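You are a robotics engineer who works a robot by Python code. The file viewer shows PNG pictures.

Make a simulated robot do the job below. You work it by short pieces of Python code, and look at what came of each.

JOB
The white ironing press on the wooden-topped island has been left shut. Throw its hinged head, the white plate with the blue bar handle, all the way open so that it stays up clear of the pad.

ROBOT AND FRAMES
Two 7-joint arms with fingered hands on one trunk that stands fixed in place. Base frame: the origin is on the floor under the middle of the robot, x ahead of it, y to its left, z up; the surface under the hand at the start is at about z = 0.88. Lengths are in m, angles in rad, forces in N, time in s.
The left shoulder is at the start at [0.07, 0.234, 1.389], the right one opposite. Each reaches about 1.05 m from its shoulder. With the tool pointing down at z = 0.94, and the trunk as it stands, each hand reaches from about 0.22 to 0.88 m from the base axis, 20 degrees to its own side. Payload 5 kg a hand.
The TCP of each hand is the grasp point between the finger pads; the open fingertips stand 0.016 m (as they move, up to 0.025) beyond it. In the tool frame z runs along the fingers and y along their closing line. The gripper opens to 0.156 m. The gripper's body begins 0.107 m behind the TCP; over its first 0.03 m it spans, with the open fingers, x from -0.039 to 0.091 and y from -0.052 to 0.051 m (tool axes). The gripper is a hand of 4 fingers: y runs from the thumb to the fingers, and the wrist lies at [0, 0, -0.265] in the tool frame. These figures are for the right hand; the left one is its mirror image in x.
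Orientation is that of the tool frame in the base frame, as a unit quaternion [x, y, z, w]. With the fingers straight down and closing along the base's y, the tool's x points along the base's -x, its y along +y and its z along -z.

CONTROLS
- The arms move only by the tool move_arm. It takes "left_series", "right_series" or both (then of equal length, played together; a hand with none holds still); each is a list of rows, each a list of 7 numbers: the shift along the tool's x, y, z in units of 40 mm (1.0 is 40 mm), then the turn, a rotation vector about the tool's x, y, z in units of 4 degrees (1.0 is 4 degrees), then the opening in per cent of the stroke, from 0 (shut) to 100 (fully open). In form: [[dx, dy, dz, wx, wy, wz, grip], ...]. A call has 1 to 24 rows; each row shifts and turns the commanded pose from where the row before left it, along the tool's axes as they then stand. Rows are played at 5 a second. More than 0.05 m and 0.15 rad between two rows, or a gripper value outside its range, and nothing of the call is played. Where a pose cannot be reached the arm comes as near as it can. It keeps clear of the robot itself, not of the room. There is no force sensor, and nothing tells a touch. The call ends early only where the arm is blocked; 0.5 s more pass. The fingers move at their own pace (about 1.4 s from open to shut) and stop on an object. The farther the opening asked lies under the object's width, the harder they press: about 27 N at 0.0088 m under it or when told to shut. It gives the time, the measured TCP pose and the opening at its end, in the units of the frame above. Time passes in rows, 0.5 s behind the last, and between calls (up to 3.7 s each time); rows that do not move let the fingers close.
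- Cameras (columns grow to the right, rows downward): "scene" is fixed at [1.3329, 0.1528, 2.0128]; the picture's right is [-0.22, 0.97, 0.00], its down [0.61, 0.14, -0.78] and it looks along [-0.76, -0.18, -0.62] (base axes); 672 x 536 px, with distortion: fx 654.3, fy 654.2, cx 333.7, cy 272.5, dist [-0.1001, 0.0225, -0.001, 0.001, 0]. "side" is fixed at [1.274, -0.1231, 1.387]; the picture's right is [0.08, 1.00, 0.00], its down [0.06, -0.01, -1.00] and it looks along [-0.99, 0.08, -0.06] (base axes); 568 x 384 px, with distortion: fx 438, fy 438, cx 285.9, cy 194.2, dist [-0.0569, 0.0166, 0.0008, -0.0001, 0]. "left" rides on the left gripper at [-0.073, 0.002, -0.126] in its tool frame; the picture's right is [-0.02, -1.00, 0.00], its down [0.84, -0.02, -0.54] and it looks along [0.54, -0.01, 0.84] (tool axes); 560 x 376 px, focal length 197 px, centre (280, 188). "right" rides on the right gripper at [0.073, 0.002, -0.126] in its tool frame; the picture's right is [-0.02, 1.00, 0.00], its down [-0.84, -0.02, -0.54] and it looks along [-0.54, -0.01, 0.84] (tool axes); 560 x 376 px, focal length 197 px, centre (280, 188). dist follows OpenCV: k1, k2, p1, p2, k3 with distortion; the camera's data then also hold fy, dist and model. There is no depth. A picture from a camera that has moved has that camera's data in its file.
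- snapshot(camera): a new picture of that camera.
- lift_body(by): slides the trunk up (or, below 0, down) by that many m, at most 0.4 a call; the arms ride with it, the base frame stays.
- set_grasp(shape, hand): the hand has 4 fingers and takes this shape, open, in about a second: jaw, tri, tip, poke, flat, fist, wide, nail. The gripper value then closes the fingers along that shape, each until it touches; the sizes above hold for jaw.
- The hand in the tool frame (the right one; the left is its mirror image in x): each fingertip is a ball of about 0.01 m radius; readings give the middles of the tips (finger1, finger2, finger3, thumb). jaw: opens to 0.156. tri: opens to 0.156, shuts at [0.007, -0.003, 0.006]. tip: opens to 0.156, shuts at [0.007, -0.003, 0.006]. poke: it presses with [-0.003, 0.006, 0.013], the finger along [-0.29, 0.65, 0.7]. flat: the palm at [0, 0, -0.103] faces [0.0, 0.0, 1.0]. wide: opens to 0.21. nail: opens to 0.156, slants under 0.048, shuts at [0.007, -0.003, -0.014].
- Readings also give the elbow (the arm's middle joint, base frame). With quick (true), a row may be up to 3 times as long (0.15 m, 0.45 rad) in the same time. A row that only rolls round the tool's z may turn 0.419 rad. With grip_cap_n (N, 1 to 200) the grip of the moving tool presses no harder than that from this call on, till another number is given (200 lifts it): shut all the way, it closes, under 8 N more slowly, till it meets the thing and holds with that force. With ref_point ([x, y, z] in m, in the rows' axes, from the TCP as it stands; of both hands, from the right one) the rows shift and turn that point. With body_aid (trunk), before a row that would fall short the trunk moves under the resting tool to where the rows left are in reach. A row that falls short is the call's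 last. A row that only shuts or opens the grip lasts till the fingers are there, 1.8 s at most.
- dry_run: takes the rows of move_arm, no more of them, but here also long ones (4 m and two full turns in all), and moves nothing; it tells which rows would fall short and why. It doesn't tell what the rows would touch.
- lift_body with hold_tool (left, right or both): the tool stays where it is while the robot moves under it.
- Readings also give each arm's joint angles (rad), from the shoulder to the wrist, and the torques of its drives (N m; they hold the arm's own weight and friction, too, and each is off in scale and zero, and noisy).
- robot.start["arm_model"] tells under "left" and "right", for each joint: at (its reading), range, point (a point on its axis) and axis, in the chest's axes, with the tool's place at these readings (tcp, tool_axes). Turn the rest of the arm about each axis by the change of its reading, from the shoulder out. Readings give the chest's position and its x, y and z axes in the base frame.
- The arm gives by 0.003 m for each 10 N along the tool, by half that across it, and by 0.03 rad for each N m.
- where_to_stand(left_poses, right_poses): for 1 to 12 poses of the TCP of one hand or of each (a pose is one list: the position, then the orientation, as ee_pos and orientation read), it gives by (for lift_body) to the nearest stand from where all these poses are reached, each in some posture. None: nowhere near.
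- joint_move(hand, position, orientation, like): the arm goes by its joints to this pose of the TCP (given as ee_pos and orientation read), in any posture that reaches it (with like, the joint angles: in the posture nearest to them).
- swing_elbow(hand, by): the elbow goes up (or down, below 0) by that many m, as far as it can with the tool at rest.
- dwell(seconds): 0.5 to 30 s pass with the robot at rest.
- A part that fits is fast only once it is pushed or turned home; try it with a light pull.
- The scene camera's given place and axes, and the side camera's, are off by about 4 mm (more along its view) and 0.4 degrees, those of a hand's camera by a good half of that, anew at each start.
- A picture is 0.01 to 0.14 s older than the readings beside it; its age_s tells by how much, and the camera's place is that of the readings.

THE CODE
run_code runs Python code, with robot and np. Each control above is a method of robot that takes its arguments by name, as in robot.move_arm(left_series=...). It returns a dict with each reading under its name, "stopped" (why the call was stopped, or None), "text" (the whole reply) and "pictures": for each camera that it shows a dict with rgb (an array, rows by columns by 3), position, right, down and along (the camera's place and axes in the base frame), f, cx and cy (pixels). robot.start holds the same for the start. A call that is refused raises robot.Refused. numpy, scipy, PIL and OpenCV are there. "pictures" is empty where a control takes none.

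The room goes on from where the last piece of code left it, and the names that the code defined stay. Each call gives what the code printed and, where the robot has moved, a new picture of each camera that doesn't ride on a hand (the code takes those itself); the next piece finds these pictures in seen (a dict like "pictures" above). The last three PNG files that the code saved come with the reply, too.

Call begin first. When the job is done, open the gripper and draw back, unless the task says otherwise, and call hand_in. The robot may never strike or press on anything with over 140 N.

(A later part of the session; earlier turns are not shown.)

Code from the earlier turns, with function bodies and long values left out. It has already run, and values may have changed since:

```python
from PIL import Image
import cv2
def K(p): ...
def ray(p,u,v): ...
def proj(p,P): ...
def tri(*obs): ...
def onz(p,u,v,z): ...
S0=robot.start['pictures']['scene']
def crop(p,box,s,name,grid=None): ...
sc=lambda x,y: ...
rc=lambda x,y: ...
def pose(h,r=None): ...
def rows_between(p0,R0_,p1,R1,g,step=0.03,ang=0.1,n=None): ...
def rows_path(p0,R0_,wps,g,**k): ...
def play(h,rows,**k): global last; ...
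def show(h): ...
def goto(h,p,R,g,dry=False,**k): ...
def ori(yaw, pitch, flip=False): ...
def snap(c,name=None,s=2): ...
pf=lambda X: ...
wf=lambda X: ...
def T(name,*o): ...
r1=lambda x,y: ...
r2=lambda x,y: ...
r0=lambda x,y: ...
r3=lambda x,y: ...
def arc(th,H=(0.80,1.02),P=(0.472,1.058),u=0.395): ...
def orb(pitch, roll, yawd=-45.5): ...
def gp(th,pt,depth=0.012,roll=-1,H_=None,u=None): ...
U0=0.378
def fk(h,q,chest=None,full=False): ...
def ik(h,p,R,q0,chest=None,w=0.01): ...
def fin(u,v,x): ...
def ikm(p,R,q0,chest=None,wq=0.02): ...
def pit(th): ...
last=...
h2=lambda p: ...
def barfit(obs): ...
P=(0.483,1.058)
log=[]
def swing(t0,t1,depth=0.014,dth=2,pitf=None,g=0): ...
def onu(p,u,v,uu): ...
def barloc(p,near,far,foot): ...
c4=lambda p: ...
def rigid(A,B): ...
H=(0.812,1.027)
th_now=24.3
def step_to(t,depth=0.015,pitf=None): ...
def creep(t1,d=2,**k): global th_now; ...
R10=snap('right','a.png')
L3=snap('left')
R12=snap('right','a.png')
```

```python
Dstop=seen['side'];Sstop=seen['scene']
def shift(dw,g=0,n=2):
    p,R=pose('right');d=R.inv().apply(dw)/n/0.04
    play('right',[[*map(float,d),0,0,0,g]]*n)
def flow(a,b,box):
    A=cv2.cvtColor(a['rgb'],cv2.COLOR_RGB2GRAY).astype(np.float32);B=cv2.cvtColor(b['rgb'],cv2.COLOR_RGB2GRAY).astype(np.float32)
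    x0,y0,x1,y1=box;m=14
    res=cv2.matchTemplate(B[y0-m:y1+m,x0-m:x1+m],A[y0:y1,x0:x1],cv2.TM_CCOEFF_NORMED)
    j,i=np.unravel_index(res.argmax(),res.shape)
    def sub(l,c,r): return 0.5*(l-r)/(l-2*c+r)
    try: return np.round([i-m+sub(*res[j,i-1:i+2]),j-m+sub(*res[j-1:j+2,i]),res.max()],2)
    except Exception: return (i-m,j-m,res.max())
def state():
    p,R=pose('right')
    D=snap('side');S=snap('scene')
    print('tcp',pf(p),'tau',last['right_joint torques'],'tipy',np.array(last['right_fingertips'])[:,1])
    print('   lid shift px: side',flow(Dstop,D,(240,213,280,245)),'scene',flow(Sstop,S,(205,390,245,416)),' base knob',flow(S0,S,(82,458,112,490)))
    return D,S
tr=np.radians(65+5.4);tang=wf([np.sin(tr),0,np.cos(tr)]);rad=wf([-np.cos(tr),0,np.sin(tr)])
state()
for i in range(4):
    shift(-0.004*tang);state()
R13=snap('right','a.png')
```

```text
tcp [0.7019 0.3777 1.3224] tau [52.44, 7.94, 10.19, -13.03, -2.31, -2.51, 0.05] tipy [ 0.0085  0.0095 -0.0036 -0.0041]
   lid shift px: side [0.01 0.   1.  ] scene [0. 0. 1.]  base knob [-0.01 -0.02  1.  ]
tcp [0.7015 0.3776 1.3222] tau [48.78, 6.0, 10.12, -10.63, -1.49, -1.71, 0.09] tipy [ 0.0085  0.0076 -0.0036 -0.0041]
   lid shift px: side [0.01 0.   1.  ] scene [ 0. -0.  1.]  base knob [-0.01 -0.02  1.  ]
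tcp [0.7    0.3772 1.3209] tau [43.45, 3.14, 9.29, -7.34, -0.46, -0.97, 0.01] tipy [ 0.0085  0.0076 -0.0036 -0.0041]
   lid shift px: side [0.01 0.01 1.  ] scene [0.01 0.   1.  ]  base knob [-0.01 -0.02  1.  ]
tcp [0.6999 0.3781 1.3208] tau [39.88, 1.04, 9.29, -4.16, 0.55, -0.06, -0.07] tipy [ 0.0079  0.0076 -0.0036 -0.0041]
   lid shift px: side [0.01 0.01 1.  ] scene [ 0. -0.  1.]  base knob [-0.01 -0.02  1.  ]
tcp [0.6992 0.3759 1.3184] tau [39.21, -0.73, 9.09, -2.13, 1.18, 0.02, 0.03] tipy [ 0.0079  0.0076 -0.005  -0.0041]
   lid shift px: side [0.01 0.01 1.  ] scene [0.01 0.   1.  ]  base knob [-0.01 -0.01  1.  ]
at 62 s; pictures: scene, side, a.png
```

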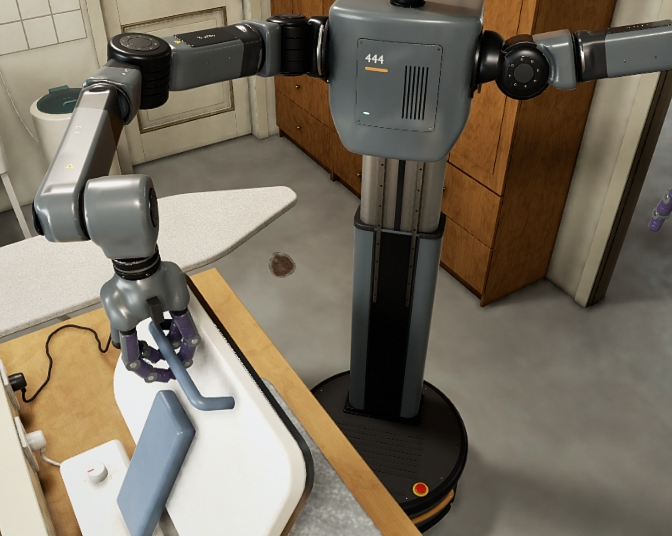

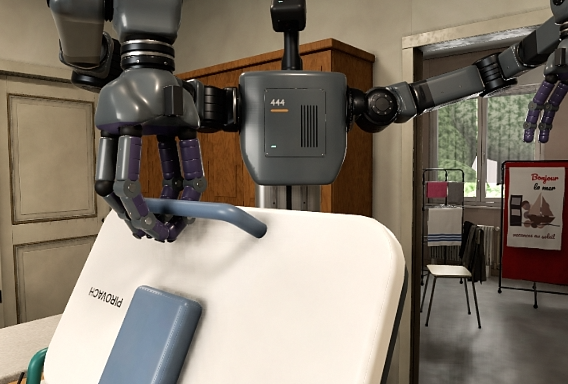

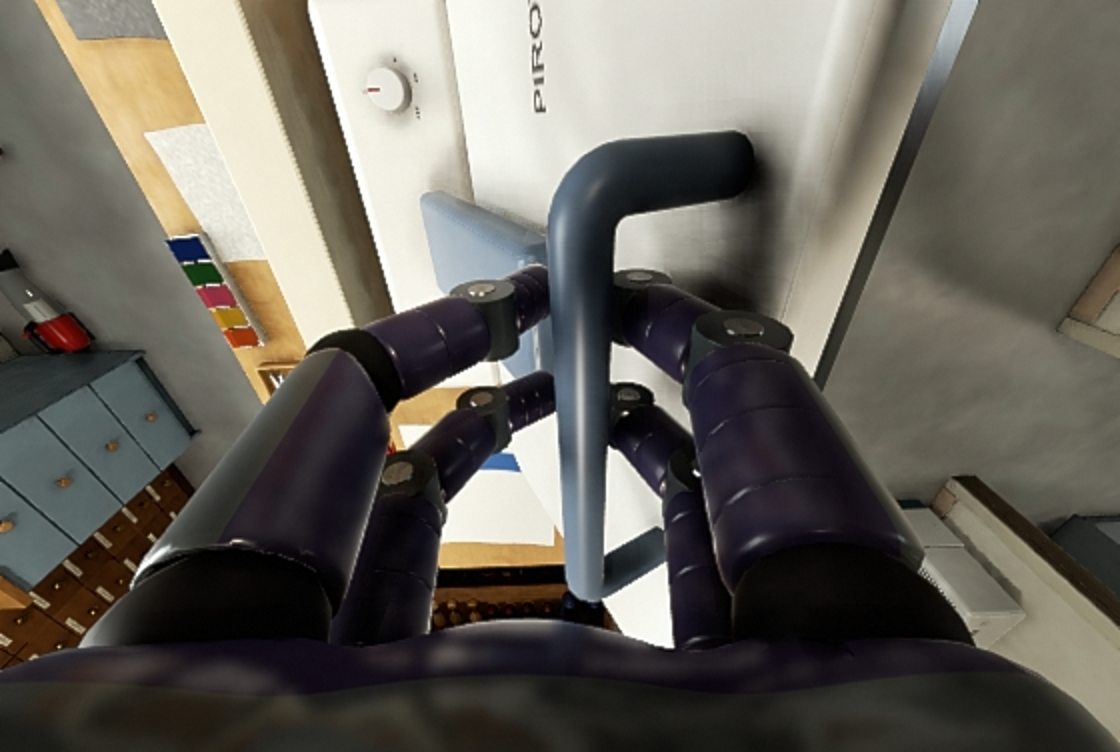

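```python
q=np.array(last['right_joint angles']);tcp,Rt,pts,ax=fk('right',q,full=True)
J=np.array([np.cross(ax[i],tcp-pts[i]) for i in range(7)])
dt=np.array([52.44,7.94,10.19,-13.03,-2.31,-2.51,0.05])-np.array([39.88,1.04,9.29,-4.16,0.55,-0.06,-0.07])
print('push at stop (b,u,z) N',pf(np.linalg.lstsq(J,dt,rcond=None)[0]))
a,b,f=barloc(R13,(590,184),(586,580),(733,160));print(a,b,f)
a2,b2,f2=barloc(R12,(602,175),(591,572),(743,153));print(a2,b2,f2)
bar=(a+b+a2+b2)/4;bar[1]=U0
p,R=pose('right');print('bar',bar,'in tool',R.inv().apply(wf(bar)-p),'nominal',pf(arc(64.3,H,P,U0)))
print('angle',np.degrees(np.arctan2(bar[2]-H[1],H[0]-bar[0]))-5.4)
```

```text
push at stop (b,u,z) N [18.4754  1.3017 11.9964]
[0.6912 0.315  1.3487] [0.69   0.495  1.3353] [0.6507 0.3136 1.3229]
[0.6925 0.315  1.3577] [0.6891 0.495  1.3357] [0.6529 0.3136 1.3288]
bar [0.6907 0.378  1.3443] in tool [-0.0021  0.0087 -0.0259] nominal [0.6973 0.378  1.3369]
angle 63.68173810413328
at 62 s; pictures: none, as the robot has not moved
```

```python
barp=wf([0.692,U0,1.3375]);Rr=orb(95,-1)
goto('right',barp+Rr.apply([0,0,0.017]),Rr,0,step=0.003,ang=0.03)
state();show('right')
last=robot.dwell(seconds=2)
state()
R14=snap('right','a.png')
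```

```text
err [-0.0017  0.002  -0.0003] [ 0.2553  0.1658 -0.048 ]
tcp [0.6879 0.3782 1.3203] tau [39.82, -0.5, 9.04, -1.2, 1.37, -0.05, 0.01] tipy [ 0.0079  0.0076 -0.005  -0.0041]
   lid shift px: side [-0.01  0.03  1.  ] scene [-0.  0.  1.]  base knob [-0.01 -0.02  1.  ]
right ee_pos [0.7519, -0.2256, 1.3203]
right orientation [-0.378, 0.925, 0.043, -0.017]
right gripper_width 0.0001
right joint angles [1.728, 0.595, -1.796, 0.916, -1.302, 1.583, 1.094]
right joint torques [39.82, -0.5, 9.04, -1.2, 1.37, -0.05, 0.01]
right elbow [0.3739, -0.4055, 1.5852]
tcp [0.6879 0.3782 1.3204] tau [39.53, -0.51, 8.96, -1.65, 1.29, 0.02, 0.03] tipy [ 0.0079  0.0076 -0.005  -0.0041]
   lid shift px: side [-0.    0.03  1.  ] scene [-0. -0.  1.]  base knob [-0.01 -0.02  1.  ]
at 65 s; pictures: scene, side, a.png
```

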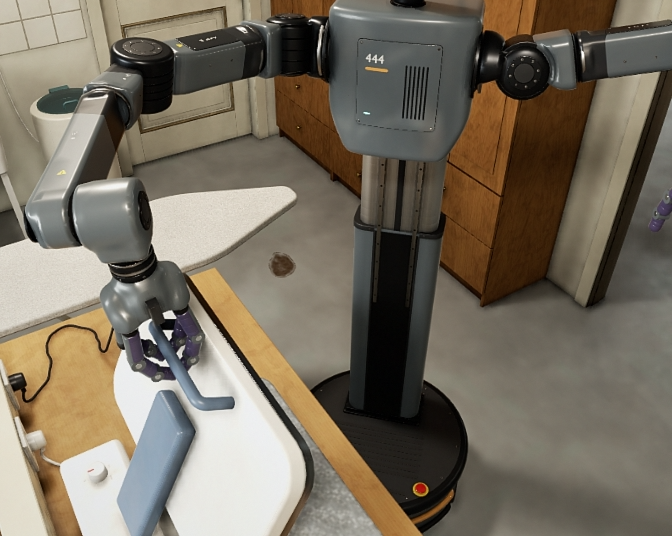

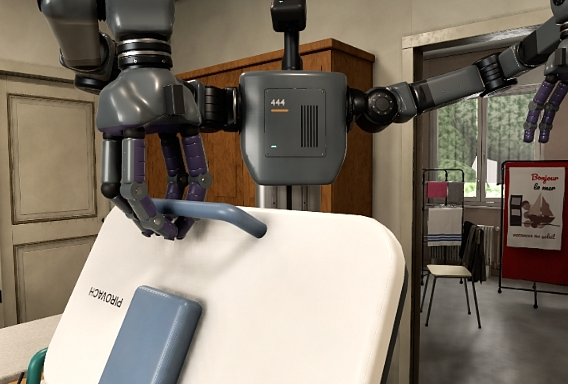

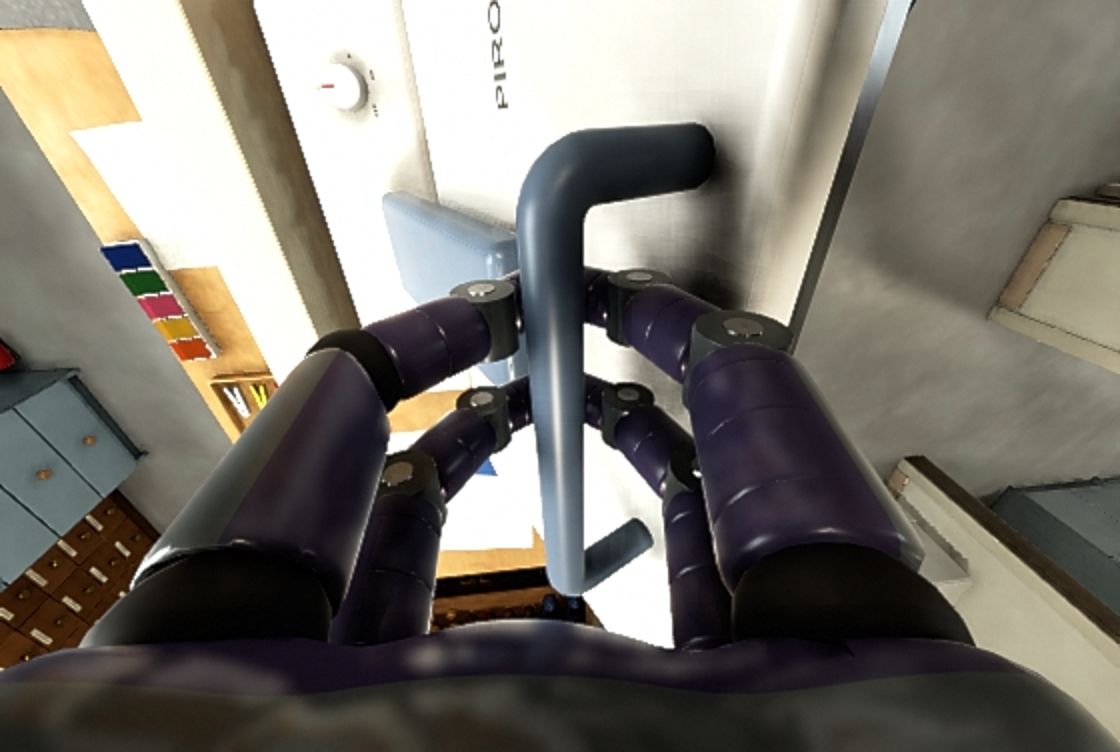

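```python
play('right',[[0,0,-0.075,0,0,0,0]])
play('right',[[0,0,0,0,0,0,19]]*2)
state()
R15=snap('right','a.png')
print(robot.dry_run(right_series=[[0,0,-0.15,0,0,0,19]]*5+[[0,0,-0.4,0,0,0,19]]*4)['text'])
```

```text
tcp [0.6896 0.3782 1.322 ] tau [39.84, -0.31, 9.04, -1.16, 1.26, -0.02, 0.02] tipy [ 0.0239  0.0247 -0.0237 -0.0252]
   lid shift px: side [-0.01  0.03  1.  ] scene [-0.01 -0.01  1.  ]  base knob [-0.01 -0.02  1.  ]
every row is in reach
right fingertips at the last pose, as now bent (base frame): [[0.726, -0.231, 1.413], [0.757, -0.2, 1.413], [0.791, -0.234, 1.409], [0.76, -0.265, 1.409]]
at 66 s; pictures: scene, side, a.png
```

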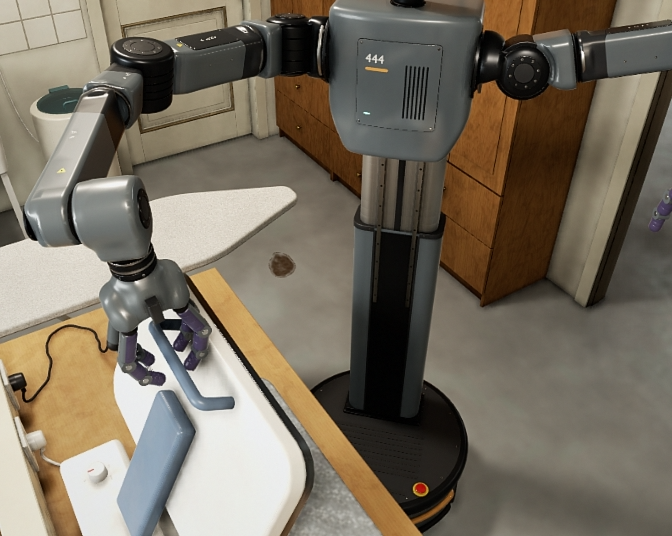

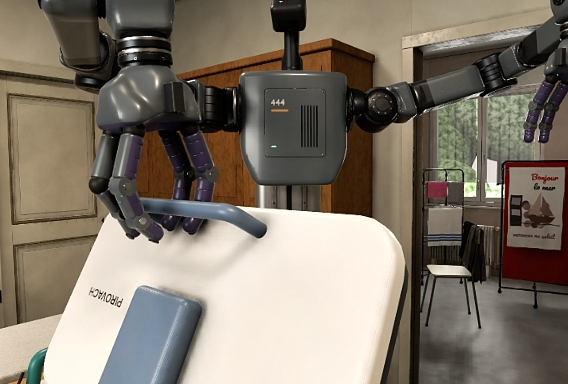

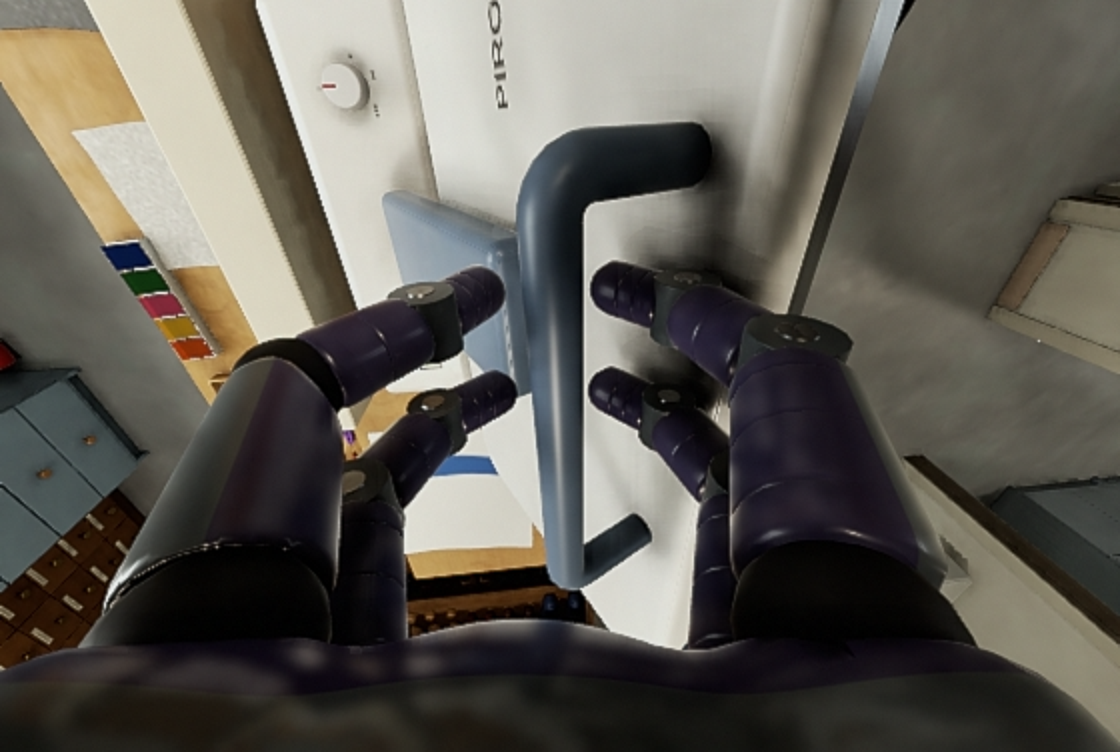

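```python
play('right',[[0,0,-0.15,0,0,0,19]]*5+[[0,0,-0.4,0,0,0,19]]*4)
state();show('right')
pb=np.array([0.48,-0.42,1.47]);Rb=ori(35,80)
goto('right',pb,Rb,100,dry=True)
```

```text
tcp [0.6967 0.3792 1.4186] tau [40.39, -1.41, 7.65, -2.57, 1.16, 0.05, -0.05] tipy [ 0.0239  0.0247 -0.0237 -0.0252]
   lid shift px: side [ 0.01 -0.    1.  ] scene [ 0.02 -0.02  1.  ]  base knob [-0.02 -0.02  1.  ]
right ee_pos [0.7588, -0.2311, 1.4186]
right orientation [-0.379, 0.924, 0.043, -0.017]
right gripper_width 0.0308
right joint angles [1.843, 0.534, -1.768, 0.787, -1.285, 1.742, 1.047]
right joint torques [40.39, -1.41, 7.65, -2.57, 1.16, 0.05, -0.05]
right elbow [0.3794, -0.3839, 1.6159]
every row is in reach
right fingertips at the last pose, as now bent (base frame): [[0.449, -0.413, 1.46], [0.485, -0.388, 1.467], [0.512, -0.428, 1.467], [0.477, -0.453, 1.46]]
at 69 s; pictures: scene, side
```

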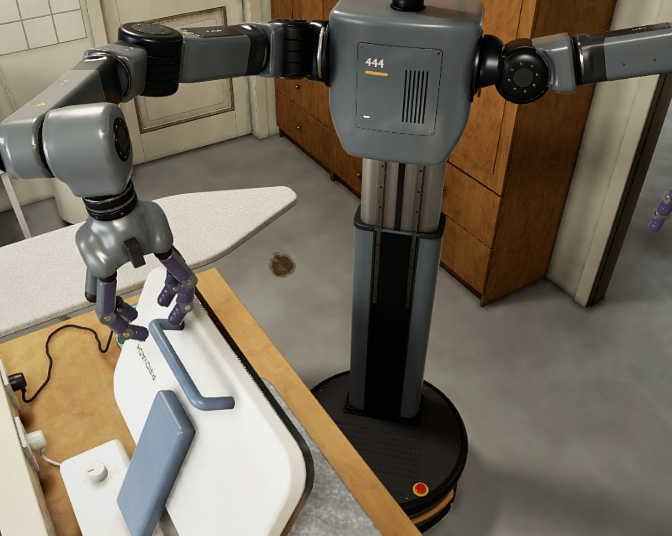

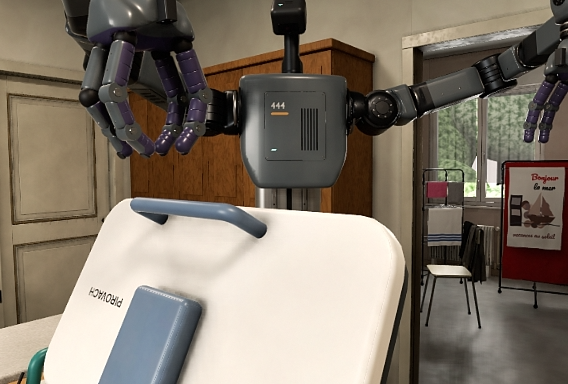

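```python
goto('right',pb,Rb,100)
last=robot.dwell(seconds=10)
D,S=state()
print('iron',flow(S0,S,(128,292,172,330)),'plug',flow(S0,S,(24,428,50,452)))
R16=snap('right');Image.fromarray(R16['rgb'][::-1,::-1]).resize((1120,752),Image.BICUBIC).save('a.png')
L4=snap('left');Image.fromarray(L4['rgb'][::-1,::-1]).resize((1120,752),Image.BICUBIC).save('b.png')
show('right')
```

```text
err [ 0.0006 -0.001  -0.0015] [-0.5007 -0.0245  0.014 ]
tcp [0.6372 0.0479 1.4684] tau [15.66, -7.71, 9.6, -0.28, 1.15, -0.25, 0.06] tipy [ 0.0877  0.0875 -0.0884 -0.0883]
   lid shift px: side [0.02 0.01 1.  ] scene [0.04 0.02 1.  ]  base knob [-0.02 -0.02  1.  ]
iron (np.int64(14), np.int64(-12), np.float32(0.22293791)) plug [ 0.03 -0.01  1.  ]
right ee_pos [0.4808, -0.4209, 1.4684]
right orientation [-0.3, 0.95, 0.022, 0.081]
right gripper_width 0.1548
right joint angles [2.051, 1.611, -1.604, 1.869, -1.401, 1.841, 1.262]
right joint torques [15.66, -7.71, 9.6, -0.28, 1.15, -0.25, 0.06]
right elbow [0.0858, -0.5895, 1.5466]
at 82 s; pictures: scene, side, a.png, b.png
```

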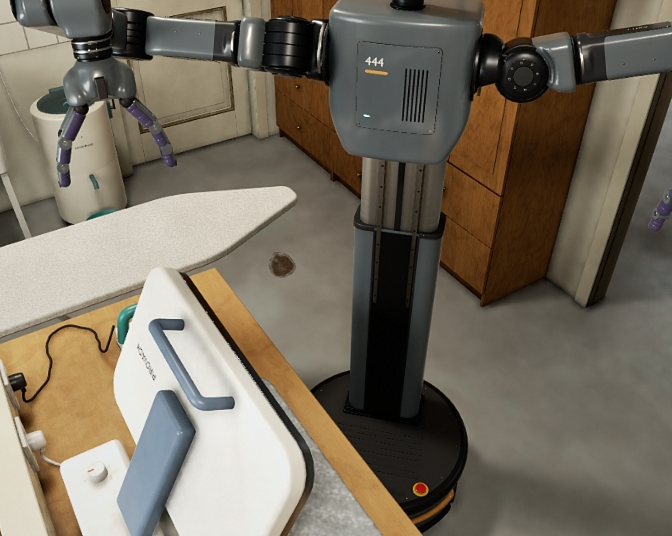

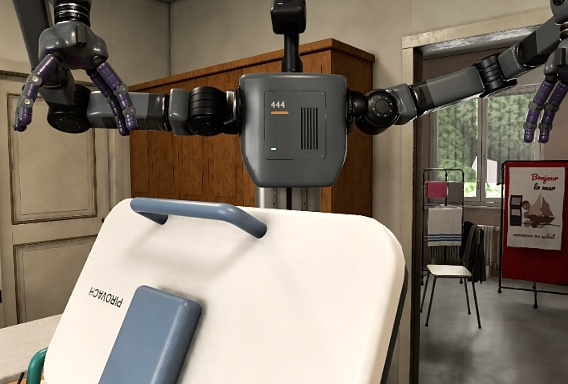

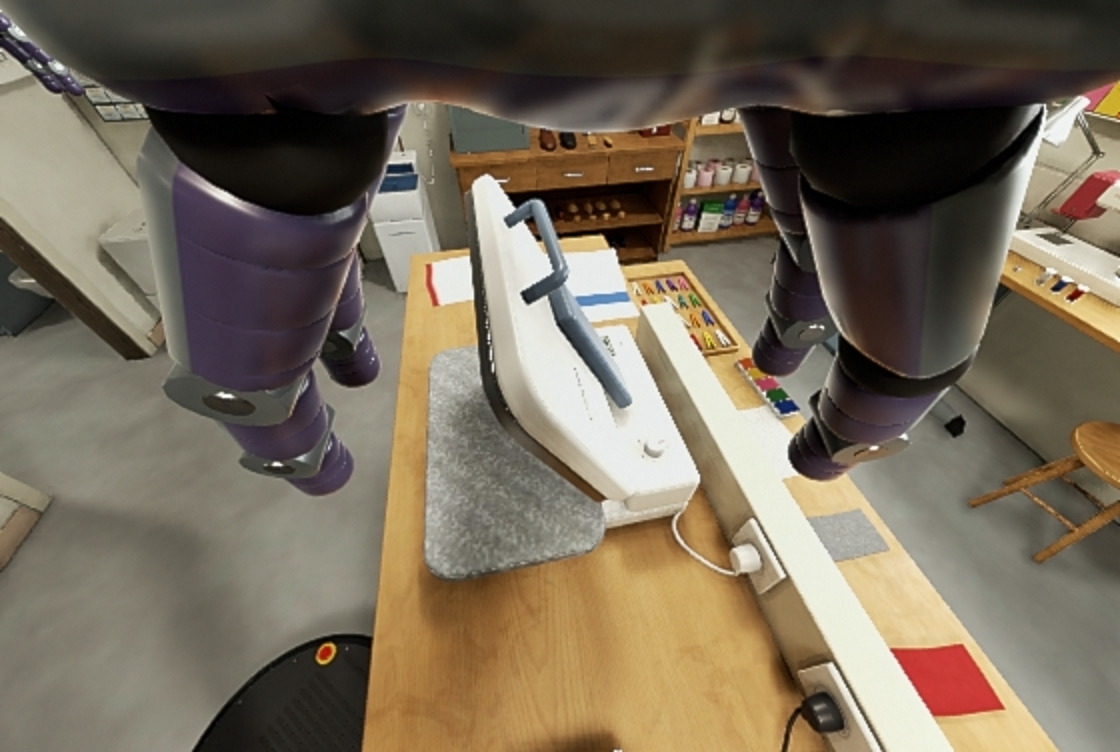

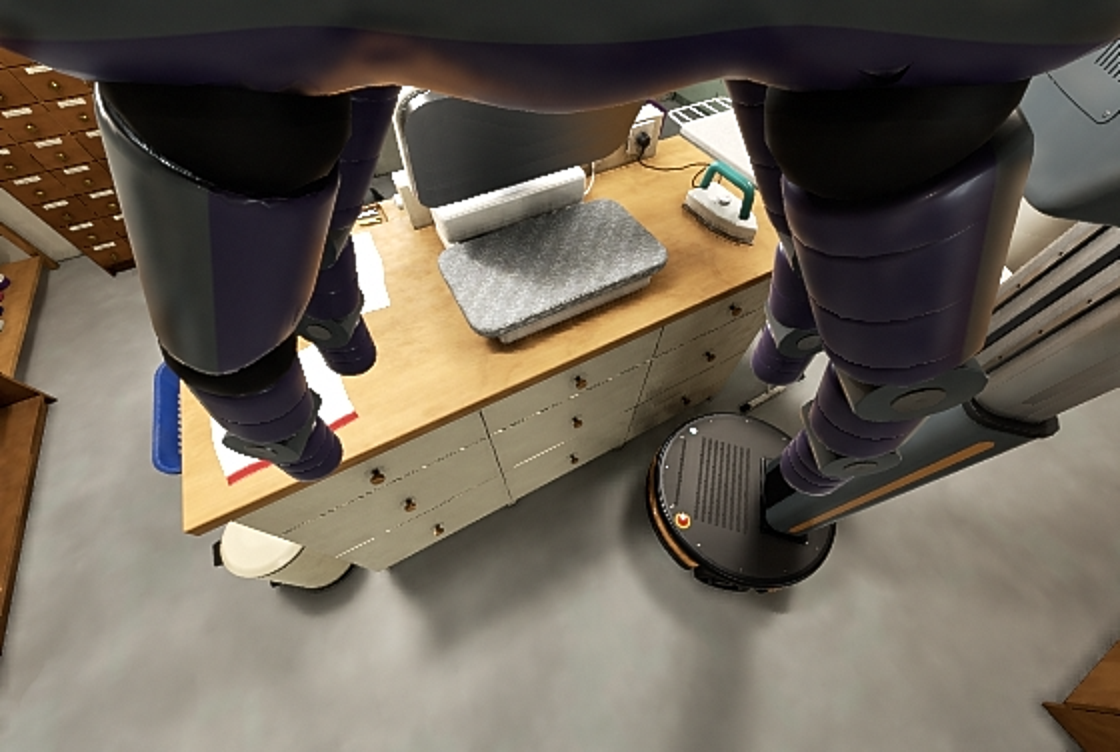

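Request:
hand_in()

```text
Handed in.
```

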